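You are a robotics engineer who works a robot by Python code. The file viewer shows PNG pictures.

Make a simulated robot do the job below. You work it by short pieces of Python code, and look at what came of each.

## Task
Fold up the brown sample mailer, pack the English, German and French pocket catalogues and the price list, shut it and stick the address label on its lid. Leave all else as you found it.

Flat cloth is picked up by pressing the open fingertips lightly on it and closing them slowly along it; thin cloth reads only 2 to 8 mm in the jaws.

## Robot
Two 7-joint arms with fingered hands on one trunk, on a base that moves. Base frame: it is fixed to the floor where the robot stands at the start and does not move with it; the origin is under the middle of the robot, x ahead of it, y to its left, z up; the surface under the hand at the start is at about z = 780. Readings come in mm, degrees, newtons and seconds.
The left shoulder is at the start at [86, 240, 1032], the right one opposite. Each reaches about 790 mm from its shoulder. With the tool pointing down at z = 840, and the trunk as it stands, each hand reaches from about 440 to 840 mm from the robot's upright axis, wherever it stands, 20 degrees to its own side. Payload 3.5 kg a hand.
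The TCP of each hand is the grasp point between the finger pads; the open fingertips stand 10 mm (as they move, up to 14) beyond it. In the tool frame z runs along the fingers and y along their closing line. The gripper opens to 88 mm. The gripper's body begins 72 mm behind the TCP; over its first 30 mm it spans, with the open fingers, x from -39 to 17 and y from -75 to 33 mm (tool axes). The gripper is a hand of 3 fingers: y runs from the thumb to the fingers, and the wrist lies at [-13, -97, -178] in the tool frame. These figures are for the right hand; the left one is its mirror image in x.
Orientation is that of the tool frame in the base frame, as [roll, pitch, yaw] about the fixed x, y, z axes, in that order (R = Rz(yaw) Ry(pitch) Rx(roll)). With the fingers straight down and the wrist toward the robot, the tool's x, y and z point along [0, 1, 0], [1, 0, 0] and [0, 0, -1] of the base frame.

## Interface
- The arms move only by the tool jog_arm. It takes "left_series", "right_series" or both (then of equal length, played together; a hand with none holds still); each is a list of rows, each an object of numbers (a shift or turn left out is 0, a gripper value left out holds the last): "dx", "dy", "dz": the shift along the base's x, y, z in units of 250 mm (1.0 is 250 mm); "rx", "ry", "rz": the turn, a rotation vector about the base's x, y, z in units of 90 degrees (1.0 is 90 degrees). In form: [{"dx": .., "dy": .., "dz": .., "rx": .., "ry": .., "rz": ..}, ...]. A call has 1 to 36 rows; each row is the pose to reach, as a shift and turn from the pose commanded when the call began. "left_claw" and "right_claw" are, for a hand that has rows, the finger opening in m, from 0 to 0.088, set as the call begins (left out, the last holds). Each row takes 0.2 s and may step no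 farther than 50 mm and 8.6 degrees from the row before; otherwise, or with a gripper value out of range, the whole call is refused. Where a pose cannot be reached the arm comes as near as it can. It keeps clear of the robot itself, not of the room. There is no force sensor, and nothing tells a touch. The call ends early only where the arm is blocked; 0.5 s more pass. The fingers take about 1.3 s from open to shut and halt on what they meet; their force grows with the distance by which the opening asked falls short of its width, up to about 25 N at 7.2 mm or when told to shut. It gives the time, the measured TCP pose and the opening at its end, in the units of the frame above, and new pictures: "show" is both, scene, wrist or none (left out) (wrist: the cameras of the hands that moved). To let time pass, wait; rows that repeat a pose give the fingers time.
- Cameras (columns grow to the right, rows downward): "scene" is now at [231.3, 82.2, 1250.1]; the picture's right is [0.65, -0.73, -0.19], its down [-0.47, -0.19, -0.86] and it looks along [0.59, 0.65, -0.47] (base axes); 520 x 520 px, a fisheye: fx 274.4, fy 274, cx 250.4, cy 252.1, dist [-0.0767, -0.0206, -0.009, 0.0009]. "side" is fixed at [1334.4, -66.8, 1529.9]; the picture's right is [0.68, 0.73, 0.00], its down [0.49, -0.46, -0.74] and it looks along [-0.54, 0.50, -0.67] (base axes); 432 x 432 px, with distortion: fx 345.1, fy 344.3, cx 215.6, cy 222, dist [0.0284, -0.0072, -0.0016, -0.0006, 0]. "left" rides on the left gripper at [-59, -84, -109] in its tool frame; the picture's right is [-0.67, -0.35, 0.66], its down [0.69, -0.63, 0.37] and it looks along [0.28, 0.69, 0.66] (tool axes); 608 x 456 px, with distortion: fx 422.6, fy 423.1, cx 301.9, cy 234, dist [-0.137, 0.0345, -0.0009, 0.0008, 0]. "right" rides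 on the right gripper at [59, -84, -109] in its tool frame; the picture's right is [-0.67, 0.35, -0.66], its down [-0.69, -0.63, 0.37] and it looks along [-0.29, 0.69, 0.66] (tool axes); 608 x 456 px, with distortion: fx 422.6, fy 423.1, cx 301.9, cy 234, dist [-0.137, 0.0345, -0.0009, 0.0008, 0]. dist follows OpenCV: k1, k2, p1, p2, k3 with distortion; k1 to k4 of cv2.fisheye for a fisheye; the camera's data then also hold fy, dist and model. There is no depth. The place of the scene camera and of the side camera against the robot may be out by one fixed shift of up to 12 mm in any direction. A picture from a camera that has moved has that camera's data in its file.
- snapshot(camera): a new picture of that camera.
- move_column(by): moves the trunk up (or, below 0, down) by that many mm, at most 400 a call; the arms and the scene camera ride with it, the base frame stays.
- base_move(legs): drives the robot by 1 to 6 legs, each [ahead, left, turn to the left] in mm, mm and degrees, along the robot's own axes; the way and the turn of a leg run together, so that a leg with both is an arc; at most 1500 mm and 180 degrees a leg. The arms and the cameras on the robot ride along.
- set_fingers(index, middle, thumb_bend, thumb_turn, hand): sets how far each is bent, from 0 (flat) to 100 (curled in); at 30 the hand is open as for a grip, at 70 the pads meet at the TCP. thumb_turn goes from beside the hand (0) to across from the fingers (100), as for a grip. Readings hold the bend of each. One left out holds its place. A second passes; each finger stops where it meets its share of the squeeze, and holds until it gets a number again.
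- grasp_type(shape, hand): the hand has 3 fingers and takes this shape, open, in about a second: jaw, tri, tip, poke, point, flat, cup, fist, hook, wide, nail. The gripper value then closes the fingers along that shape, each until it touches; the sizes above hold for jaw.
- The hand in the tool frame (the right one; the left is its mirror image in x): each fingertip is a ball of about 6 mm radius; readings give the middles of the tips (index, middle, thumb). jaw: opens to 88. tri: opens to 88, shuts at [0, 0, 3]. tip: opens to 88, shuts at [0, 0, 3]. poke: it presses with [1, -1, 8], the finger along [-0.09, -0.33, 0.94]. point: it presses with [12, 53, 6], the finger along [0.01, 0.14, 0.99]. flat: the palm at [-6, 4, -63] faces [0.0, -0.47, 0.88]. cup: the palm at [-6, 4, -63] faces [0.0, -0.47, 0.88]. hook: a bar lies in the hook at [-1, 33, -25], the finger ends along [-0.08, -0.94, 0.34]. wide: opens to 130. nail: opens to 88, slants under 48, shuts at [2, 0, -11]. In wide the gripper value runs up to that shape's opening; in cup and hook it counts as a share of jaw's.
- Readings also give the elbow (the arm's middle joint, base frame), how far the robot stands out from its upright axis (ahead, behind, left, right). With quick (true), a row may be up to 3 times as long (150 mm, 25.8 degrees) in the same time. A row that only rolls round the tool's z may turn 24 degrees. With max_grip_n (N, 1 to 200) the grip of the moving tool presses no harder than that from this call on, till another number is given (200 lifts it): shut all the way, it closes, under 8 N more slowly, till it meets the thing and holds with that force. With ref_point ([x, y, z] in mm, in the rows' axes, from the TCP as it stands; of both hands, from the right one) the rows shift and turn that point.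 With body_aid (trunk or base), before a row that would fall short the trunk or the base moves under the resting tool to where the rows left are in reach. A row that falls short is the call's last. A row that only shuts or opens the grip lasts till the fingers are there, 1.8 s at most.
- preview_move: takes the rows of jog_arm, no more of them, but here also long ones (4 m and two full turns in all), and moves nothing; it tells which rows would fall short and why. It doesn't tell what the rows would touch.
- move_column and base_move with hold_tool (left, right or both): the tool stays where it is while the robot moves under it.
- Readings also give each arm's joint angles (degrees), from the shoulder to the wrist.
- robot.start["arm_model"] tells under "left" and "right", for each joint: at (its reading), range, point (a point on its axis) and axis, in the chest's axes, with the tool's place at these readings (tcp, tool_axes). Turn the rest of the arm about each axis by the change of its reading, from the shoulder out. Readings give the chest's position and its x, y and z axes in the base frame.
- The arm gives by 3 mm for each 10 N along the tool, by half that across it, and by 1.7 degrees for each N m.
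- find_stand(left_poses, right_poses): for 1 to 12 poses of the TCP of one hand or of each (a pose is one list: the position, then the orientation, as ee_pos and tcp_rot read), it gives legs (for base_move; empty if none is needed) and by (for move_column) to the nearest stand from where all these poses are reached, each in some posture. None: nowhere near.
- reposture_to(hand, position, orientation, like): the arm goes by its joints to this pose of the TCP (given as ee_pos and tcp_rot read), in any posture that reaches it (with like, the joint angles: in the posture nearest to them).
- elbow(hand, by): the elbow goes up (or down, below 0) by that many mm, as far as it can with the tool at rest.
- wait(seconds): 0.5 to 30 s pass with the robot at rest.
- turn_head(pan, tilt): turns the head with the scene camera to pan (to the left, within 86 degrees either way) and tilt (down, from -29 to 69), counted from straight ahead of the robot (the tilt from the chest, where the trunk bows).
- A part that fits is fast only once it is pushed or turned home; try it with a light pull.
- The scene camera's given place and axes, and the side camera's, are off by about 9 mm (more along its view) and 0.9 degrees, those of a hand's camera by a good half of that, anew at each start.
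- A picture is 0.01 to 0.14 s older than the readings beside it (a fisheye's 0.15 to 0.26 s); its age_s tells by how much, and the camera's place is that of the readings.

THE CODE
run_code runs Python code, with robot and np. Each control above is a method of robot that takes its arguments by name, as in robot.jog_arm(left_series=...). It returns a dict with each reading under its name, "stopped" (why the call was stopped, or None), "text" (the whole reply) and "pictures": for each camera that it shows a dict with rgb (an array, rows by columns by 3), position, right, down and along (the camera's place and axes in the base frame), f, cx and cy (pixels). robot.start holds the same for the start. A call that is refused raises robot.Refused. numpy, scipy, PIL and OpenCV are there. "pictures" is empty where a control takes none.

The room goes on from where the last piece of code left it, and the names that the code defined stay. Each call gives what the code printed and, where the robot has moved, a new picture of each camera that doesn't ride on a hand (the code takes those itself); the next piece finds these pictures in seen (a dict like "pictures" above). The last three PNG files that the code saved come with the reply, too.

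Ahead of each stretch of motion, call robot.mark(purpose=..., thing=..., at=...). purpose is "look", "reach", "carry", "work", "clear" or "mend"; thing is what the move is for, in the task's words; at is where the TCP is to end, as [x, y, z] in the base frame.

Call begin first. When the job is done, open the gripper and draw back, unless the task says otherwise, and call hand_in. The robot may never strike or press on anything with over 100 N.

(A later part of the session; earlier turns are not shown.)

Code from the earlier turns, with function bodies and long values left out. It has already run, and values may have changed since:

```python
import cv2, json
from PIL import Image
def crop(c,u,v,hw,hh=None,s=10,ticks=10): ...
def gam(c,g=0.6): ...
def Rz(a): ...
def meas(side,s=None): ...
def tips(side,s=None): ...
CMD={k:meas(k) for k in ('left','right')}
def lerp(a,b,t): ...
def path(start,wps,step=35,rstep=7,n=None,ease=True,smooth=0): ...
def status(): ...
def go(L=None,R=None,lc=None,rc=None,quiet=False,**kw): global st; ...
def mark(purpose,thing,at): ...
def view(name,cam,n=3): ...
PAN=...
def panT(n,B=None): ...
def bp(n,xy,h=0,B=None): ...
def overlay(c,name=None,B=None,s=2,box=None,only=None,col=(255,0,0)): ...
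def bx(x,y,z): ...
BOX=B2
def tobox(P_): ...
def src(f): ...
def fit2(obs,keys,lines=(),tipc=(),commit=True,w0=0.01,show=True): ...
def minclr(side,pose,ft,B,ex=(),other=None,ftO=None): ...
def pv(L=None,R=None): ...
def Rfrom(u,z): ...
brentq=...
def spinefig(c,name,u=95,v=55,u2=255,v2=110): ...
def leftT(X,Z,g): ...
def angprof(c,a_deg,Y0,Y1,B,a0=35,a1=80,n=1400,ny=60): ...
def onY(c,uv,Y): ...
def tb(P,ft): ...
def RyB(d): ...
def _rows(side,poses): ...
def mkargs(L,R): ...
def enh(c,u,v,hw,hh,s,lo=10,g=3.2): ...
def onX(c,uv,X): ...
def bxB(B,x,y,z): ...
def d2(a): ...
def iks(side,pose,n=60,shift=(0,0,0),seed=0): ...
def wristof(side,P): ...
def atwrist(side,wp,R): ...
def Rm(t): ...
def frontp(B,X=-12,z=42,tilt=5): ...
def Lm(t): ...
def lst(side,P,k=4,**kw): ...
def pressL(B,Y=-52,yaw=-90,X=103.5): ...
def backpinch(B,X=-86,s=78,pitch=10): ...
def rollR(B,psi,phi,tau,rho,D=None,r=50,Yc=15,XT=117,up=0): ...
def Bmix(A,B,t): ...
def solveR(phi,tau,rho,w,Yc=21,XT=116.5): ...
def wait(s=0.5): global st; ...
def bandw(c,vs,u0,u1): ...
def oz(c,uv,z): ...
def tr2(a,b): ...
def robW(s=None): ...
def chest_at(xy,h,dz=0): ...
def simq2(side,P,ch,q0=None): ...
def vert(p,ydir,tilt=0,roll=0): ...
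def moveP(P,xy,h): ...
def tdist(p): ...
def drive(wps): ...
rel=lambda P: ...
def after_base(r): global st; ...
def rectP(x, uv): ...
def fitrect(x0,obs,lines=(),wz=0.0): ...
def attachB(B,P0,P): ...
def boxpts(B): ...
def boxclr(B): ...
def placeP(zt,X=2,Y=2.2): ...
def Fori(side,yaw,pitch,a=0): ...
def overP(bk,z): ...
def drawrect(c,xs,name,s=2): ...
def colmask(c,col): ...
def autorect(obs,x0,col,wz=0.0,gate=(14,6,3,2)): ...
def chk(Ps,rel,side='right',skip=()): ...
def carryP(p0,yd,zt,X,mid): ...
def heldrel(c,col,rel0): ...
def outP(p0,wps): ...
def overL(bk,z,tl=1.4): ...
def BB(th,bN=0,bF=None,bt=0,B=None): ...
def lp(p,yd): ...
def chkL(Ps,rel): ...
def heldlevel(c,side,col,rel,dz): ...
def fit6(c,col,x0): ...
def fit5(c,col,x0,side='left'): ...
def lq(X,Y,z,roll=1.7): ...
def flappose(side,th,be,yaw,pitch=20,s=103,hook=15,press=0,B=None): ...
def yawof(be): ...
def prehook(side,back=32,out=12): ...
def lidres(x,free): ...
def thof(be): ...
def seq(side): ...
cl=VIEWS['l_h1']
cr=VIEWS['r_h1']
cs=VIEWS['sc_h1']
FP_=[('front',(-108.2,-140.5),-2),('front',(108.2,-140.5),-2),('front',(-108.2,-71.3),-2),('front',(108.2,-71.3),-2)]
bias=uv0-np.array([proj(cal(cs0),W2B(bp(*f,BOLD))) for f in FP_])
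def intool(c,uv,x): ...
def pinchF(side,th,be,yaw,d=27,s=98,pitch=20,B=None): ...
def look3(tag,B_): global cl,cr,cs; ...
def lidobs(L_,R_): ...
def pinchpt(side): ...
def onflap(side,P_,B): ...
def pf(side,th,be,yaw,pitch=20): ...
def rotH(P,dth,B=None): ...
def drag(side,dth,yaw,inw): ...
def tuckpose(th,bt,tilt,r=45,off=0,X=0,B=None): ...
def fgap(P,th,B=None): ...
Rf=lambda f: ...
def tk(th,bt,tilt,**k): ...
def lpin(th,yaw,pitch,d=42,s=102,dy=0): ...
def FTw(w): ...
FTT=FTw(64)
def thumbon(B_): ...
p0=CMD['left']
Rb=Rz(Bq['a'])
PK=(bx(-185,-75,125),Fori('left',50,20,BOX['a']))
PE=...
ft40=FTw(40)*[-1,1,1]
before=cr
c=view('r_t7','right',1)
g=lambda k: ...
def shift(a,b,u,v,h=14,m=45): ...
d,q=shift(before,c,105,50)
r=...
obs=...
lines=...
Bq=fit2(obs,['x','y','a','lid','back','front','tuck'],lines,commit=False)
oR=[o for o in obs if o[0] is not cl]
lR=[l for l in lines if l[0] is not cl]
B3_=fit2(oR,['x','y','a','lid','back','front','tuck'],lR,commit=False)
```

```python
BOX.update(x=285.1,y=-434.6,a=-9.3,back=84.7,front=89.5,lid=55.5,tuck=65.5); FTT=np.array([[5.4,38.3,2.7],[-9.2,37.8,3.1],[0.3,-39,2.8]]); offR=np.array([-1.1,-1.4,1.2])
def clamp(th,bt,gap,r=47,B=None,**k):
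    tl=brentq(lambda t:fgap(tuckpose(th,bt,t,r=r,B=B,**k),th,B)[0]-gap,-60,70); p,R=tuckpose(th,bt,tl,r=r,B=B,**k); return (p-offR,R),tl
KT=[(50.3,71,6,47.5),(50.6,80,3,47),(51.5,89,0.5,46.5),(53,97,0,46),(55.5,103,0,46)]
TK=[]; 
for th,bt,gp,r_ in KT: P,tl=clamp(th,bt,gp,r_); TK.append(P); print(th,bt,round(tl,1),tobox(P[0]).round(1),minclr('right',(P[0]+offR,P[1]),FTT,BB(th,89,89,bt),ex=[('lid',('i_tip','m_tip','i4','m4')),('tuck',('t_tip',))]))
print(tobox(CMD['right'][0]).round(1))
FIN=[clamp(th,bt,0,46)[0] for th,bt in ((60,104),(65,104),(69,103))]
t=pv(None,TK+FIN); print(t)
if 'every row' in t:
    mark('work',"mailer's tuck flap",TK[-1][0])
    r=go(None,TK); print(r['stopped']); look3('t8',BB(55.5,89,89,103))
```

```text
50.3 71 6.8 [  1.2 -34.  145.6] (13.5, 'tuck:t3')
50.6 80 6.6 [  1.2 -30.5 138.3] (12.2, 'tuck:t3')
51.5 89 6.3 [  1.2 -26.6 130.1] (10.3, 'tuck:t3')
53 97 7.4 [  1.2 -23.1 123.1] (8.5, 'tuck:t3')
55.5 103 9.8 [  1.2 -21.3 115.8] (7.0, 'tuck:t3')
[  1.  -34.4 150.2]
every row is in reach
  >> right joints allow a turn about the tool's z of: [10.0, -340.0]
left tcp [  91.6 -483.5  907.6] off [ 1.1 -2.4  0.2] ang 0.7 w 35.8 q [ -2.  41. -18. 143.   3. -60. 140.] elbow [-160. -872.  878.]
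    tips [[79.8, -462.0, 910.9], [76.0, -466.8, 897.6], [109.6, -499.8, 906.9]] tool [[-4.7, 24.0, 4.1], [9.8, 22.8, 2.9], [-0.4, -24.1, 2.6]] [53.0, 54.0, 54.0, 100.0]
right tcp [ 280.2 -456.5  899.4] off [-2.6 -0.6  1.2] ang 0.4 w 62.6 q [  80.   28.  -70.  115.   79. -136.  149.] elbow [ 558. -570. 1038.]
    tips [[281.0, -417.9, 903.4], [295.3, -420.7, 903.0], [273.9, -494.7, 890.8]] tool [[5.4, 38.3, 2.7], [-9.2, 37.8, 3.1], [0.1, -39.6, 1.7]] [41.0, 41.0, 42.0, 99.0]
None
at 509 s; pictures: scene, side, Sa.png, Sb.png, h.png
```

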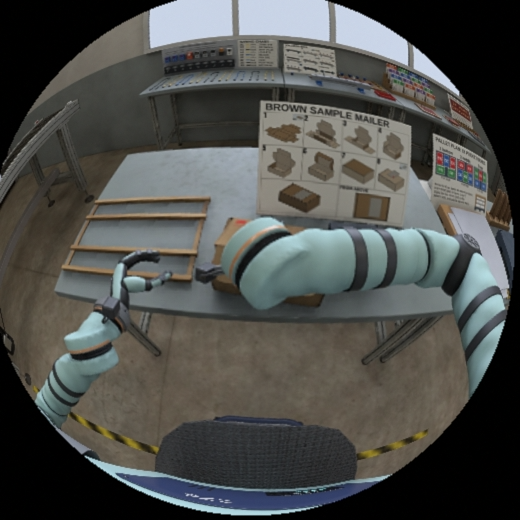

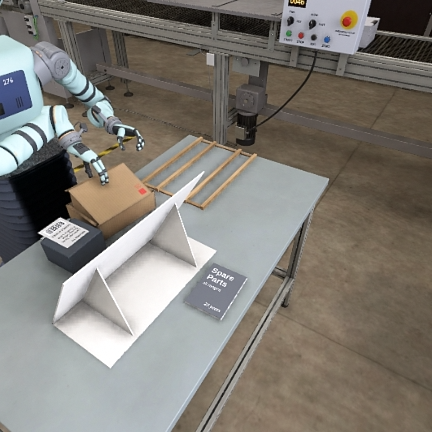

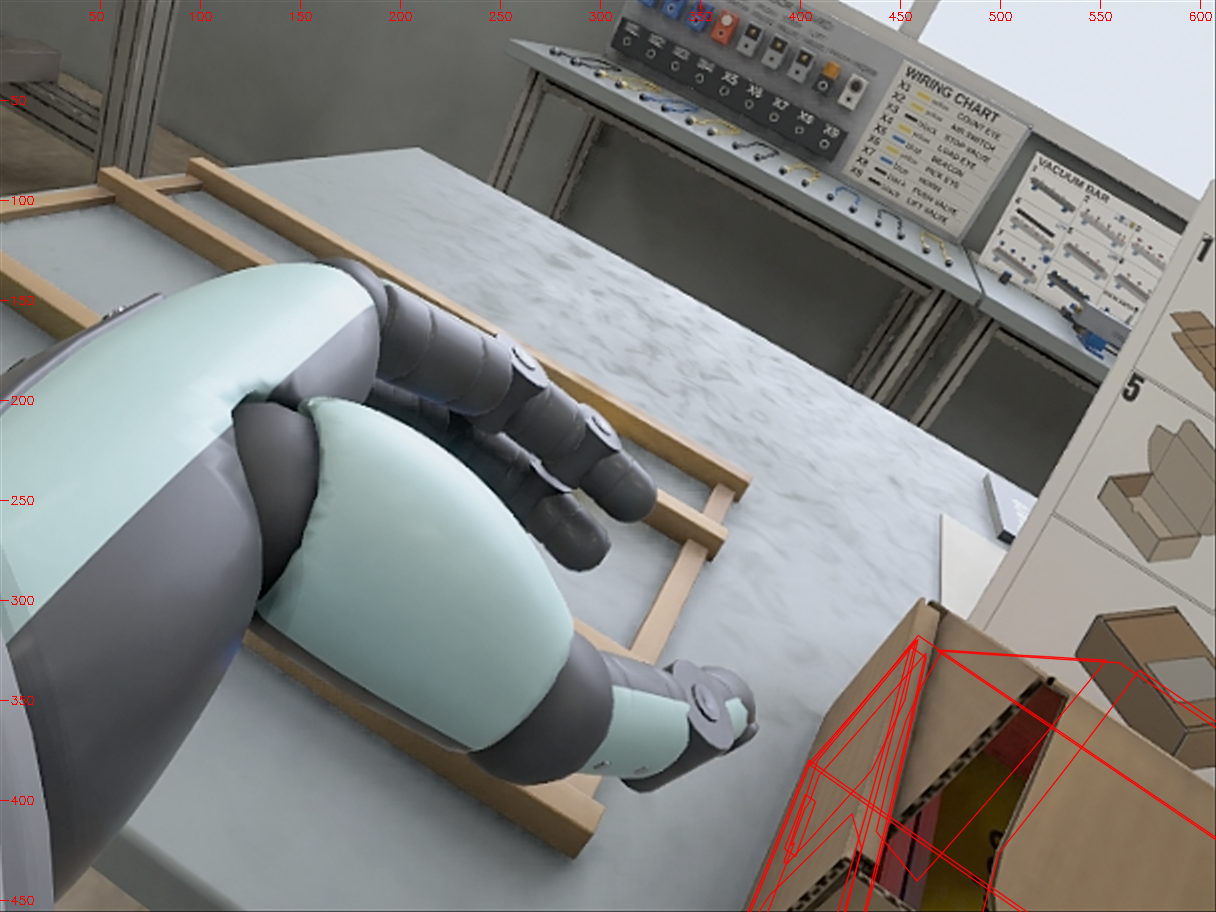

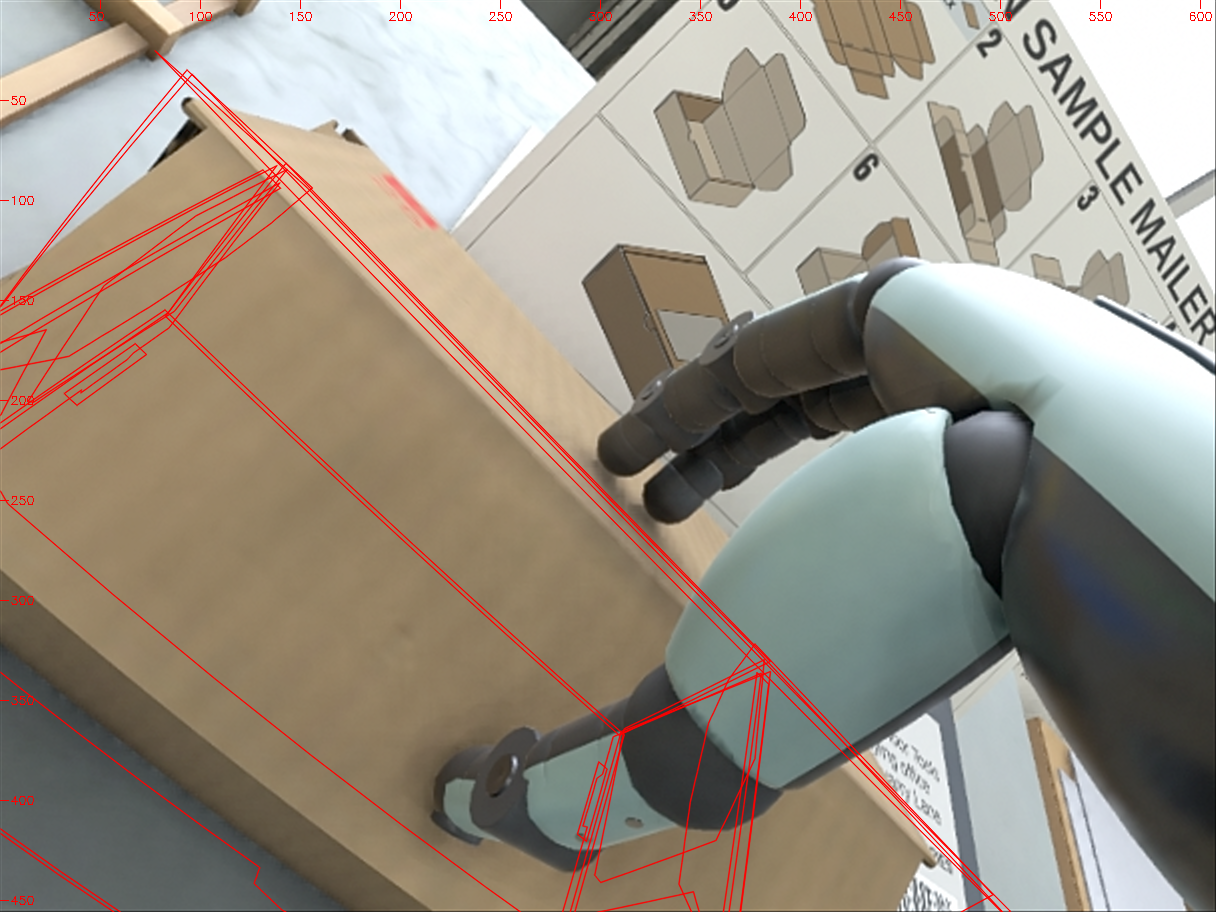

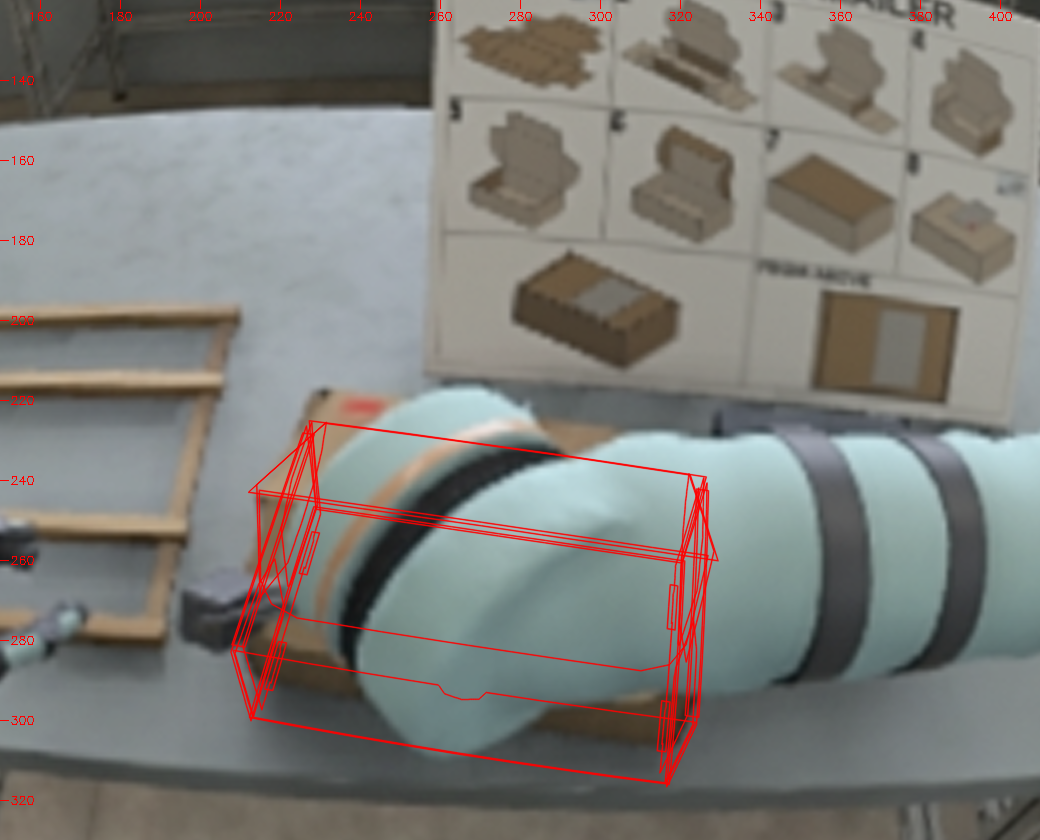

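```python
Image.fromarray(crop(gam(cl,.7),480,370,108,86,5,ticks=20)).save('Sa.png')
o=np.hstack([crop(gam(cr,.9),130,75,60,45,5,ticks=20),crop(gam(cr,.9),450,411,45,45,5,ticks=20)]); Image.fromarray(o).save('Sb.png')
Image.fromarray(crop(gam(cs,.6),265,265,75,55,8,ticks=10)).save('h.png')
```

```text
at 509 s; pictures: Sa.png, Sb.png, h.png
```

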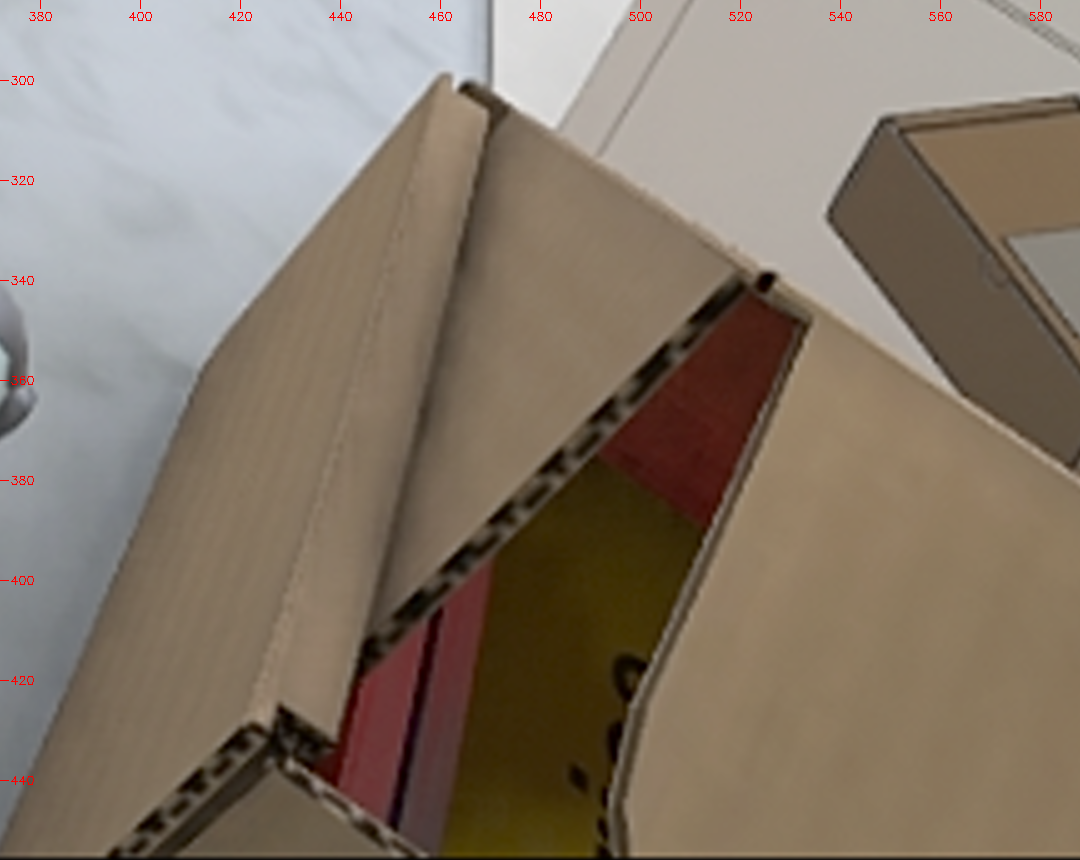

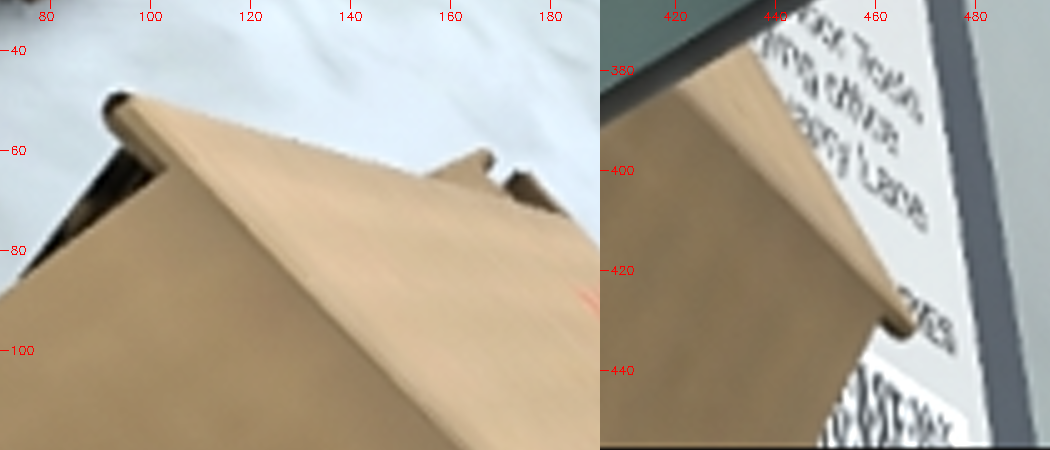

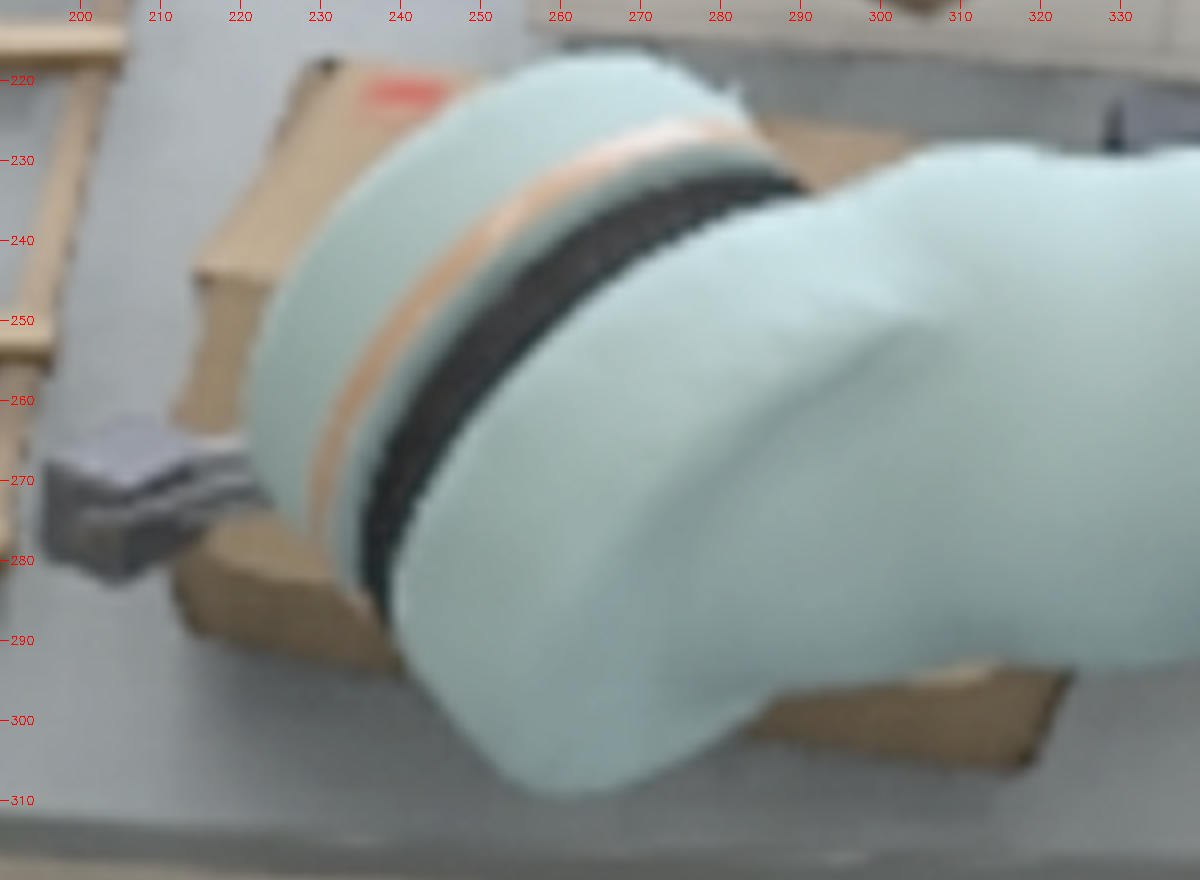

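```python
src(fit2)
for k,v in PAN.items(): print(k,v[0],v[1],v[2],np.array(v[3]).round(1).tolist())
print(bias,FP_)
look3('t9',BOX)
Image.fromarray(crop(gam(cl,0.75),304,228,304,228,2,50)).save('Sa.png')
Image.fromarray(crop(gam(cr,0.75),304,228,304,228,2,50)).save('Sb.png')
Image.fromarray(crop(gam(cs,0.8),280,225,130,105,4,20)).save('h.png')
```

```text
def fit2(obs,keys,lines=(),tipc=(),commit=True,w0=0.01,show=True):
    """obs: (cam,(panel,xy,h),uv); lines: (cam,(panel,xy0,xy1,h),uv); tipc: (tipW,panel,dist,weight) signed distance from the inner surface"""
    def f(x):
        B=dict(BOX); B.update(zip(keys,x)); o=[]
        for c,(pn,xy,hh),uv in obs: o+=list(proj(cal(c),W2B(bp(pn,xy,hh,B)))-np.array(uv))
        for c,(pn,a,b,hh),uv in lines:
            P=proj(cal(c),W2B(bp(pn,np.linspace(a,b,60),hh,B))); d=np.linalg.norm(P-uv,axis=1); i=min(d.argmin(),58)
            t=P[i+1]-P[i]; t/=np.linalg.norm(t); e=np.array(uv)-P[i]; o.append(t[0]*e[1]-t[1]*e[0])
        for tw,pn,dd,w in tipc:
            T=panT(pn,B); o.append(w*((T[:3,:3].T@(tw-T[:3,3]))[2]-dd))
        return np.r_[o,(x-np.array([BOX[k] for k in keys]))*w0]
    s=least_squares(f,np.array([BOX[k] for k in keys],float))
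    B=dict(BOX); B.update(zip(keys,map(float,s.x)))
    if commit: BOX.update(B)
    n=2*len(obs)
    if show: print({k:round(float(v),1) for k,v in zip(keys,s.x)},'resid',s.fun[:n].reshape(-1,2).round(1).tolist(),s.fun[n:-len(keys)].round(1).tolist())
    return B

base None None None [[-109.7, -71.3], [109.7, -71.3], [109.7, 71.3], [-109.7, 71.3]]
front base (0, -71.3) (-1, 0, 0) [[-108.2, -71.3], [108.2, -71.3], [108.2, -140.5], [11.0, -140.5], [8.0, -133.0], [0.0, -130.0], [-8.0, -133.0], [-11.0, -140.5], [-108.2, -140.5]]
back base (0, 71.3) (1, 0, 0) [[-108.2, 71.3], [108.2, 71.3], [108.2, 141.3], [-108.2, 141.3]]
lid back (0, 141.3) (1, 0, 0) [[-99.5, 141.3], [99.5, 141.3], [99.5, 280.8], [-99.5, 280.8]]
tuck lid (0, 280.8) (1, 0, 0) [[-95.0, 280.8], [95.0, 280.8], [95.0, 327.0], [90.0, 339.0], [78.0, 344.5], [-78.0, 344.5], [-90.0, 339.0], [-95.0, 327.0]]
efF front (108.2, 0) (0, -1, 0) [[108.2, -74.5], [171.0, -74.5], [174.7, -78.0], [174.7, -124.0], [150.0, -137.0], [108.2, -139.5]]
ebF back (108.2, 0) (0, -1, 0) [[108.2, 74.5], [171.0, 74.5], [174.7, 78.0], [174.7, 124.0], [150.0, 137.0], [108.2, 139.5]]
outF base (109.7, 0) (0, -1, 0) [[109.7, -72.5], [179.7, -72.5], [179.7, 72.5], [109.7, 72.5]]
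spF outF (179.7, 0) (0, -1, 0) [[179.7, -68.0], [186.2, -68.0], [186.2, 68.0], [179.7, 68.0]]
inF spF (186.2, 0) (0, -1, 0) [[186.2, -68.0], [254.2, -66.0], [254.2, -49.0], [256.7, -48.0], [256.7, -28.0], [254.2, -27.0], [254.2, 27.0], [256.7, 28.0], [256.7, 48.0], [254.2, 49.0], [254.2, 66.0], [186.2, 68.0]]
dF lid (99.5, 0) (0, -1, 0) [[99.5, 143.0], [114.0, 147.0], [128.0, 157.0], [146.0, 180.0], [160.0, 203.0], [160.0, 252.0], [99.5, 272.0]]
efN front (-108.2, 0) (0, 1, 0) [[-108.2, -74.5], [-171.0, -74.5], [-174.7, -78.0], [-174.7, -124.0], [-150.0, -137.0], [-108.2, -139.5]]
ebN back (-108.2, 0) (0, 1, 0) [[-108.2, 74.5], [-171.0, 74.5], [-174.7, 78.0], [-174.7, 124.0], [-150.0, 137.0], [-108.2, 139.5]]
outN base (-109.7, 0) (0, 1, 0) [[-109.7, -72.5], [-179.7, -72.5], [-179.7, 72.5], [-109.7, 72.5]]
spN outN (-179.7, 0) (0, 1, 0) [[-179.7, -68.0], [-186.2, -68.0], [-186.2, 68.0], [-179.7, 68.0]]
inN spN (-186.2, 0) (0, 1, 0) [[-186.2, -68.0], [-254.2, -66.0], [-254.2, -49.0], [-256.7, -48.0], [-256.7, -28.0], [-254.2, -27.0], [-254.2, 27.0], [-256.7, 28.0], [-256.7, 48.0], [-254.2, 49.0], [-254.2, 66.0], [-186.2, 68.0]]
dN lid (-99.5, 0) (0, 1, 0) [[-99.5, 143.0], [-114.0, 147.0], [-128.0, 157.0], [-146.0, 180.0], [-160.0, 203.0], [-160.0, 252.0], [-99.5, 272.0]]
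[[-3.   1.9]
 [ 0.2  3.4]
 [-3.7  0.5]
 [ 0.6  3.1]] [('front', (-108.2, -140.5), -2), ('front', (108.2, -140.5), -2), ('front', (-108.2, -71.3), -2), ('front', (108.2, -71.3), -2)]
at 509 s; pictures: Sa.png, Sb.png, h.png
```

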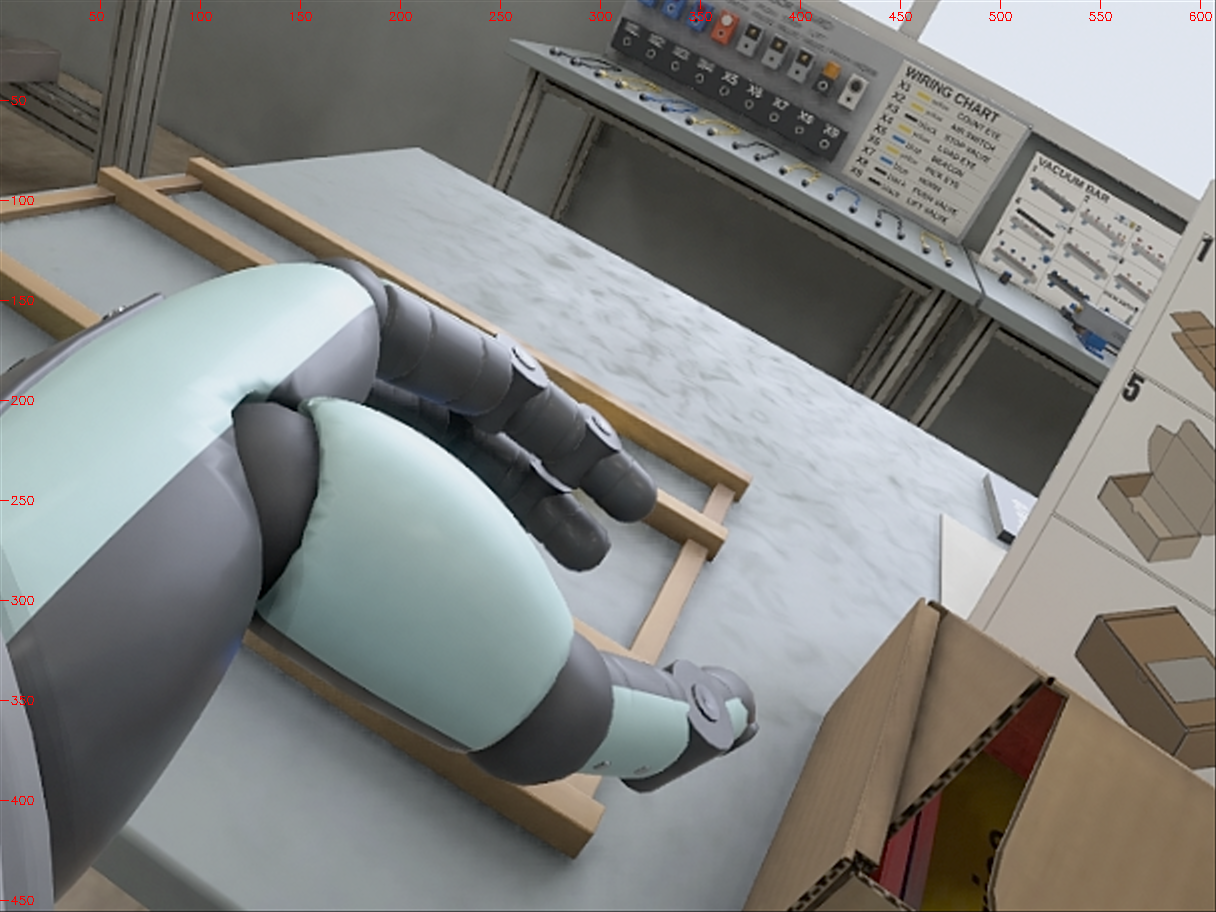

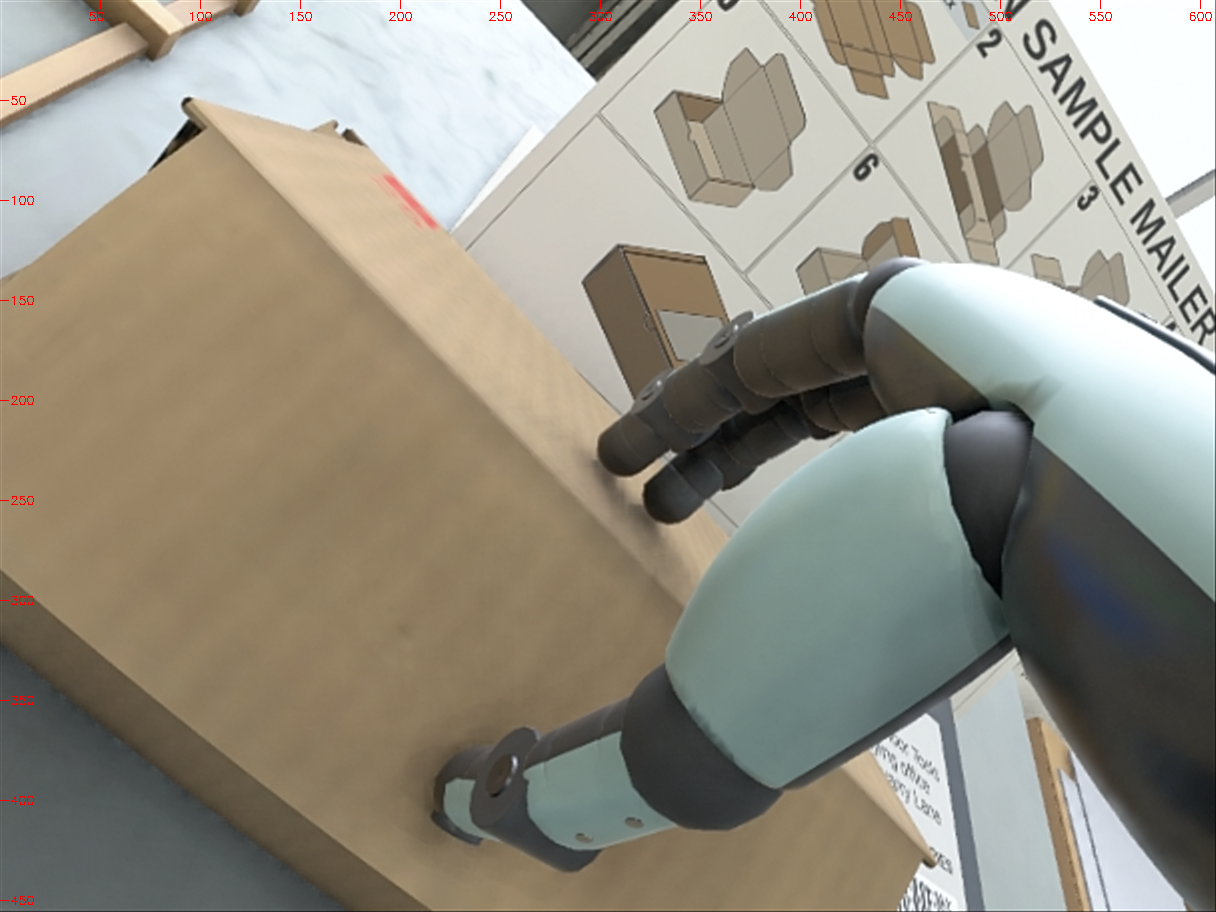

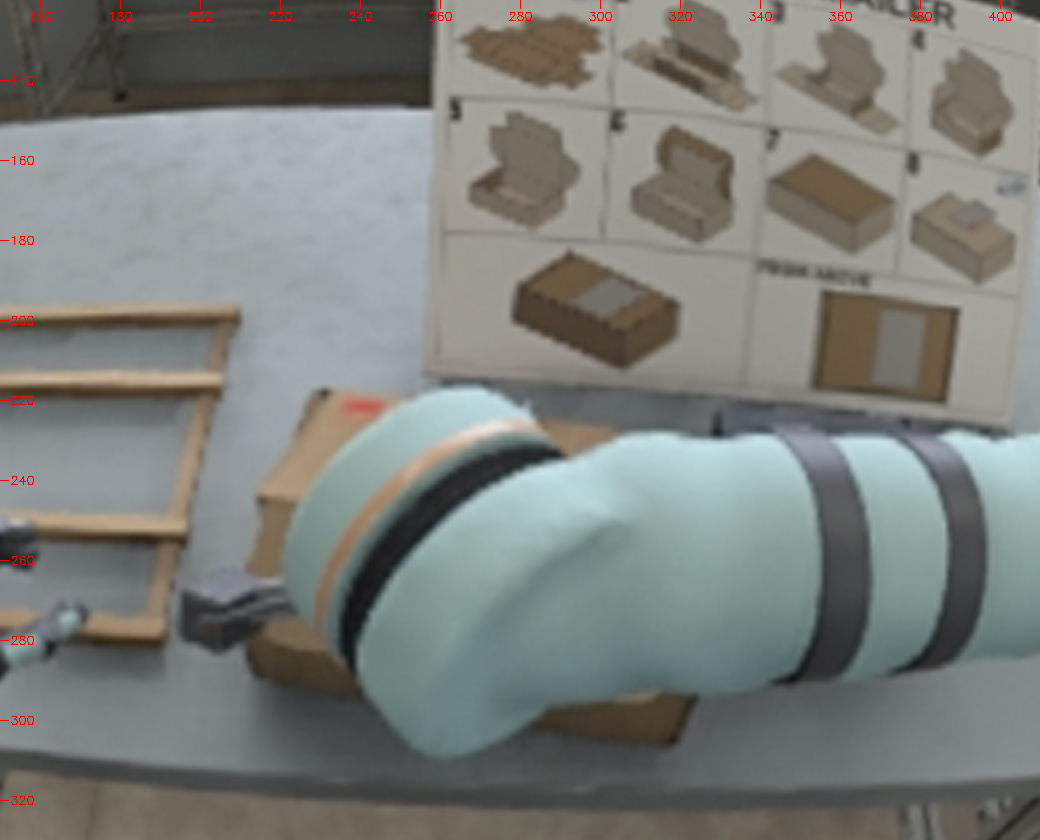

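```python
BOX.update(x=289,y=-408,lid=71,tuck=63)
obs=[(cl,('lid',(-99.5,280.8),-1),(525,340)),(cl,('outN',(-180.2,72.5),-1),(461,298.5)),(cl,('outN',(-109.7,72.5),-2),(412,357)),(cl,('outN',(-180.2,-72.5),-1),(423,428)),(cl,('spN',(-186.7,-68),-1),(438.5,433)),
(cr,('lid',(-99.5,280.8),-2),(96,49)),(cr,('lid',(-99.5,141.3),-2),(182,72.5)),(cr,('outN',(-180.2,72.5),-1),(167.5,60)),(cr,('lid',(99.5,280.8),-2),(468,430)),
(cs,FP_[2],np.array((213.5,289.5))-bias[2]),(cs,FP_[3],np.array((318.5,306.3))-bias[3])]
lines=[(cl,('tuck',(-95,280.8),(-95,344),-2),(534,347)),(cl,('tuck',(-95,280.8),(-95,344),-2),(501,426)),(cr,('tuck',(-95,344.5),(95,344.5),-2),(0,285)),(cr,('tuck',(-95,344.5),(95,344.5),-2),(222,455))]
B=fit2(obs,['x','y','a','back','lid','tuck'],lines,commit=False)
B=fit2(obs,['x','y','a','back','lid','tuck'],lines,tipc=[(tips('right')[2],'tuck',-8.3,1.0)],commit=True)
thumbon(B)
print('theta',B['back']+B['lid']-90)
overlay(gam(cl,0.75),'Sa.png',B);overlay(gam(cr,0.75),'Sb.png',B);overlay(gam(cs,0.8),'h.png',B,s=4,box=(150,120,410,330))
for nm,pt in (('lid end',bp('lid',(0,280.8),-1)),('tuck tip',bp('tuck',(0,344.5),-1)),('hinge',bp('back',(0,141.3),-1)),('front top',bp('front',(30,-140.5),0))): print(nm,tobox(pt).round(1))
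print(tobox(tips('right')).round(1))
```

```text
{'x': 289.3, 'y': -402.6, 'a': -9.3, 'back': 86.7, 'lid': 67.6, 'tuck': 60.8} resid [[2.4, -5.8], [-0.3, -0.7], [-1.2, -1.1], [2.7, 0.8], [0.5, -1.5], [0.0, 2.7], [-1.6, 3.2], [-2.0, 4.7], [-0.8, -3.0], [-0.8, -2.0], [-0.8, -0.5]] [-0.2, -2.4, -1.0, -2.1]
{'x': 289.3, 'y': -402.6, 'a': -9.3, 'back': 86.7, 'lid': 67.6, 'tuck': 60.6} resid [[2.3, -5.8], [-0.3, -0.7], [-1.2, -1.1], [2.7, 0.8], [0.4, -1.5], [0.0, 2.7], [-1.6, 3.2], [-2.0, 4.7], [-0.8, -3.0], [-0.9, -2.0], [-0.8, -0.5]] [-0.2, -2.3, -1.0, -2.1, -0.1]
thumb on tuck X,r,h -0.4 47.4 -8.4 finger gap,s [ -0.5 105.4]
theta 64.24349412941541
lid end [ -0.  -50.3 129.5]
tuck tip [  -0.  -102.5   93.1]
hinge [ 0.  75.4 68.9]
front top [ 30.  -70.9  68.2]
[[ -5.7 -16.5 121. ]
 [  8.9 -16.9 120.6]
 [ -0.4 -93.3 108.4]]
at 509 s; pictures: Sa.png, Sb.png, h.png
```

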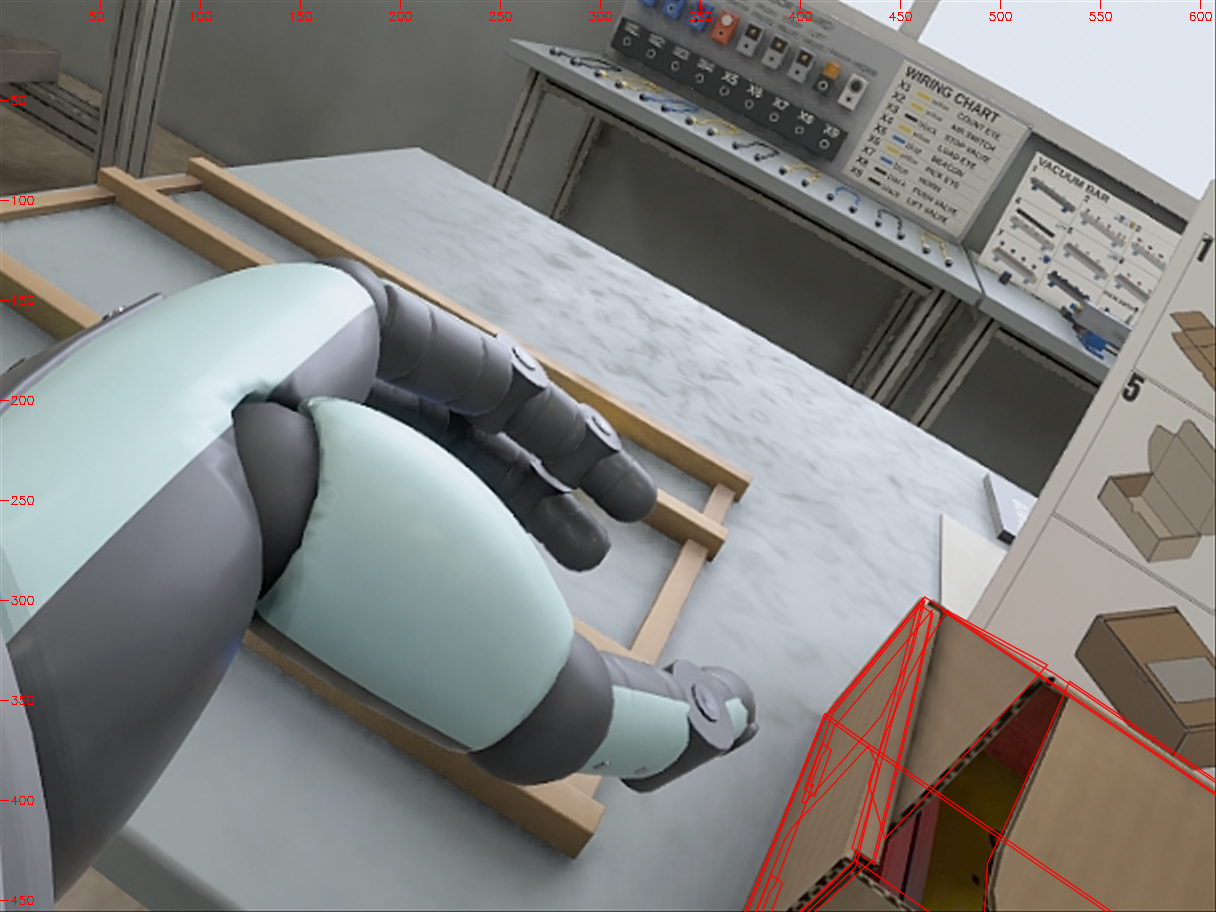

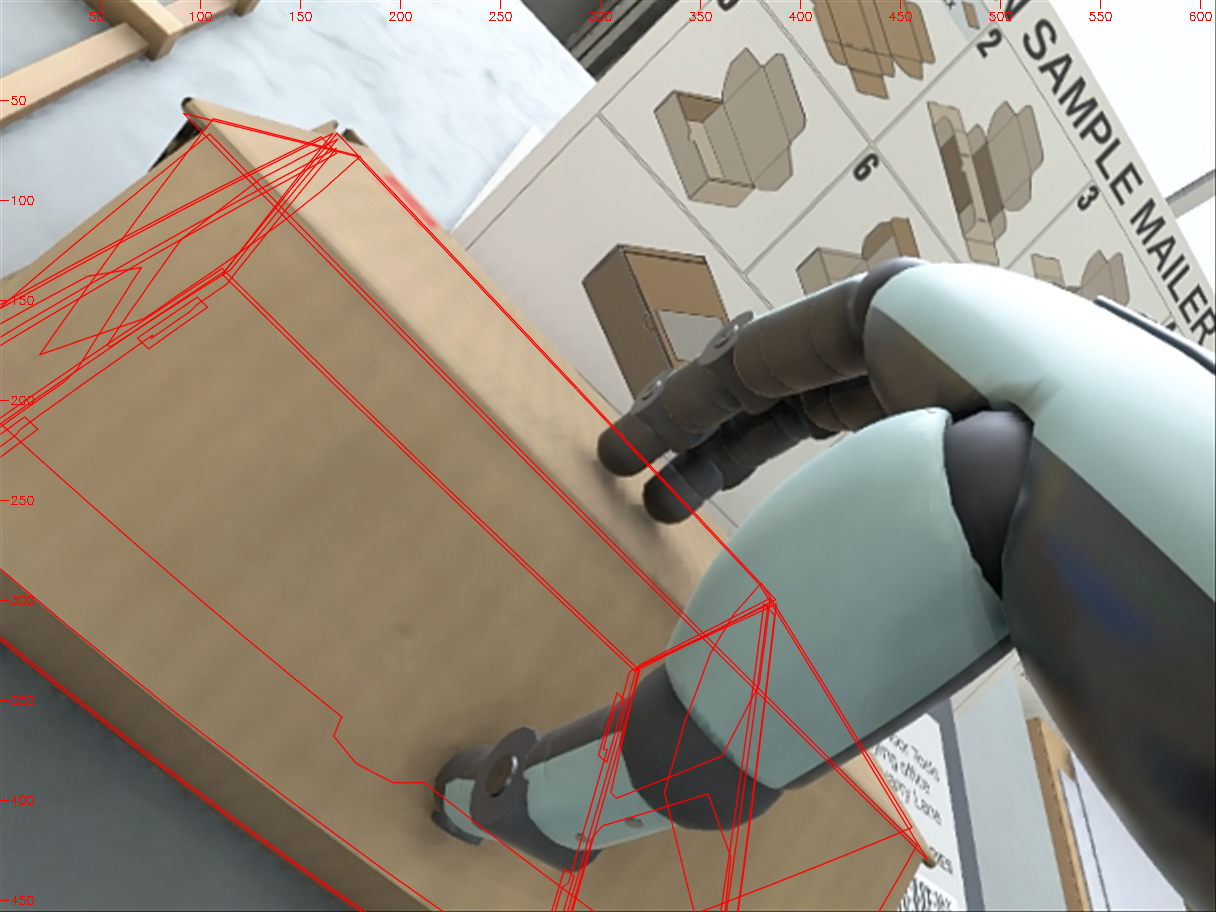

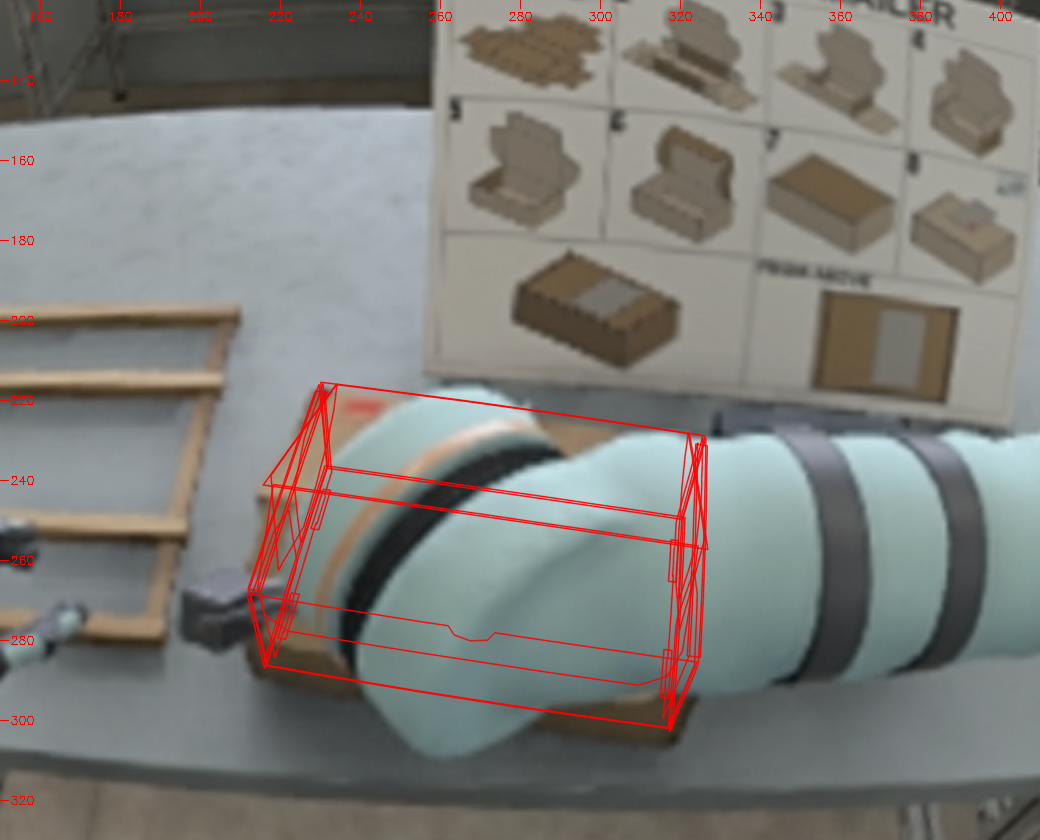

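```python
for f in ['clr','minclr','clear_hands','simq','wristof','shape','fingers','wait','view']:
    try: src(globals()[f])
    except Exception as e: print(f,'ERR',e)
status()
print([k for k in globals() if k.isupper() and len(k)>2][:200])
```

```text
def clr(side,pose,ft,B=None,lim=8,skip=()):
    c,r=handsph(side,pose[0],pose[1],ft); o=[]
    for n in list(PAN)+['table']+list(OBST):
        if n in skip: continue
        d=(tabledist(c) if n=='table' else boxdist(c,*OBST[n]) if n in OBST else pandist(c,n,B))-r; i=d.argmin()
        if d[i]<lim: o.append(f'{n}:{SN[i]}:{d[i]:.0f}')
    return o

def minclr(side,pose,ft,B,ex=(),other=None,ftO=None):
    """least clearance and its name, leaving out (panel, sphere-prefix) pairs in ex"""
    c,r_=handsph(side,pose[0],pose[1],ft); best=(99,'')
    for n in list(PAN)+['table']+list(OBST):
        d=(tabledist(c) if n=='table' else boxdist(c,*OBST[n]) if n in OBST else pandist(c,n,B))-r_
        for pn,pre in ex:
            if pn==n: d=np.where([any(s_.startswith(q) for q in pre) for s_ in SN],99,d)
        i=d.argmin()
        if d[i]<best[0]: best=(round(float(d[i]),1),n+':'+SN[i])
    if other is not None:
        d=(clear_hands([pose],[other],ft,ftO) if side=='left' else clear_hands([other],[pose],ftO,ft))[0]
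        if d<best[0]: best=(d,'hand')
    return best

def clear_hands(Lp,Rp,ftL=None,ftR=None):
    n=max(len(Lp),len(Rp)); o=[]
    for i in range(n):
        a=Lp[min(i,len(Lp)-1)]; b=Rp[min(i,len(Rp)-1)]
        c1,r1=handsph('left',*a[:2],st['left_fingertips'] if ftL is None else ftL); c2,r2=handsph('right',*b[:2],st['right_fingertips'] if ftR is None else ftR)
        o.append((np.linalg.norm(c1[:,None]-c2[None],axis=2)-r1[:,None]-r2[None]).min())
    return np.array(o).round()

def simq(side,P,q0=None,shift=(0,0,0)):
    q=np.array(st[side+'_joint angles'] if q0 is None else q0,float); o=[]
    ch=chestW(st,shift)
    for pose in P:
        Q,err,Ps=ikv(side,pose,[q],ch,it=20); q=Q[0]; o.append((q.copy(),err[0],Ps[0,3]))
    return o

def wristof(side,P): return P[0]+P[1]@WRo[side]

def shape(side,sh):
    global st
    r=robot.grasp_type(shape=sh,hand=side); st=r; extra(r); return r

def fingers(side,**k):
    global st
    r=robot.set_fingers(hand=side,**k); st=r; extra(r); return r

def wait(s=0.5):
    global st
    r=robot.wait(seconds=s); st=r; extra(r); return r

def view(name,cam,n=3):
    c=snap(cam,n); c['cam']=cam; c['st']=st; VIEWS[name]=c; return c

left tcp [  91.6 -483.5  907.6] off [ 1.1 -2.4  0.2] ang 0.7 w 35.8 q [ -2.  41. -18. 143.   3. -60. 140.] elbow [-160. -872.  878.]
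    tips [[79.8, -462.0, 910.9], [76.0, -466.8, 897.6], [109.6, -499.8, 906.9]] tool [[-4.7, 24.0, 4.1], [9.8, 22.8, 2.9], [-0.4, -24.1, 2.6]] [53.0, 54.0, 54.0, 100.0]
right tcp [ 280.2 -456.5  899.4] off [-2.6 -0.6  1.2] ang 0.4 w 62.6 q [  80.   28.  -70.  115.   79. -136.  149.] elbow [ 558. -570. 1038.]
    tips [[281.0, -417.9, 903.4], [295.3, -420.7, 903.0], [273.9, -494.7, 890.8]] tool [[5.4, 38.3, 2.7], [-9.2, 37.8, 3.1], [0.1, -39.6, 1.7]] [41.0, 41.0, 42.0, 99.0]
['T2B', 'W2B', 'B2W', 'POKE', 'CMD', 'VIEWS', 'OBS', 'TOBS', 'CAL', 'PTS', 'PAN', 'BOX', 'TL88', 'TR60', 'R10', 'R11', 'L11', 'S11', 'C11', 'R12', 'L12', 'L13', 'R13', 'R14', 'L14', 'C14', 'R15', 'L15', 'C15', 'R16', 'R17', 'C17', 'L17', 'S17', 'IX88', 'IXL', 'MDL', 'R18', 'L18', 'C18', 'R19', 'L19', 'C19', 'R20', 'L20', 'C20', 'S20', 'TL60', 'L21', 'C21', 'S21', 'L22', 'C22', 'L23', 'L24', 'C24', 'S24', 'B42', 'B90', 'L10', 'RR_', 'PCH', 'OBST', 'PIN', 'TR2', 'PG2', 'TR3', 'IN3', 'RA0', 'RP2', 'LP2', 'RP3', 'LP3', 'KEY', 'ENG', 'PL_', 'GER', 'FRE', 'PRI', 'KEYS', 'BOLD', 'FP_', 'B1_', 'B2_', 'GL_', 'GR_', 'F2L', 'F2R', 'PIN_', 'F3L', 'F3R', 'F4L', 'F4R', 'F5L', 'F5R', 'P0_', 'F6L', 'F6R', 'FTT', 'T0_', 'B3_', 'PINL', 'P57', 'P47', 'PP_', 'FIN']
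at 509 s; pictures: none, as the robot has not moved
```

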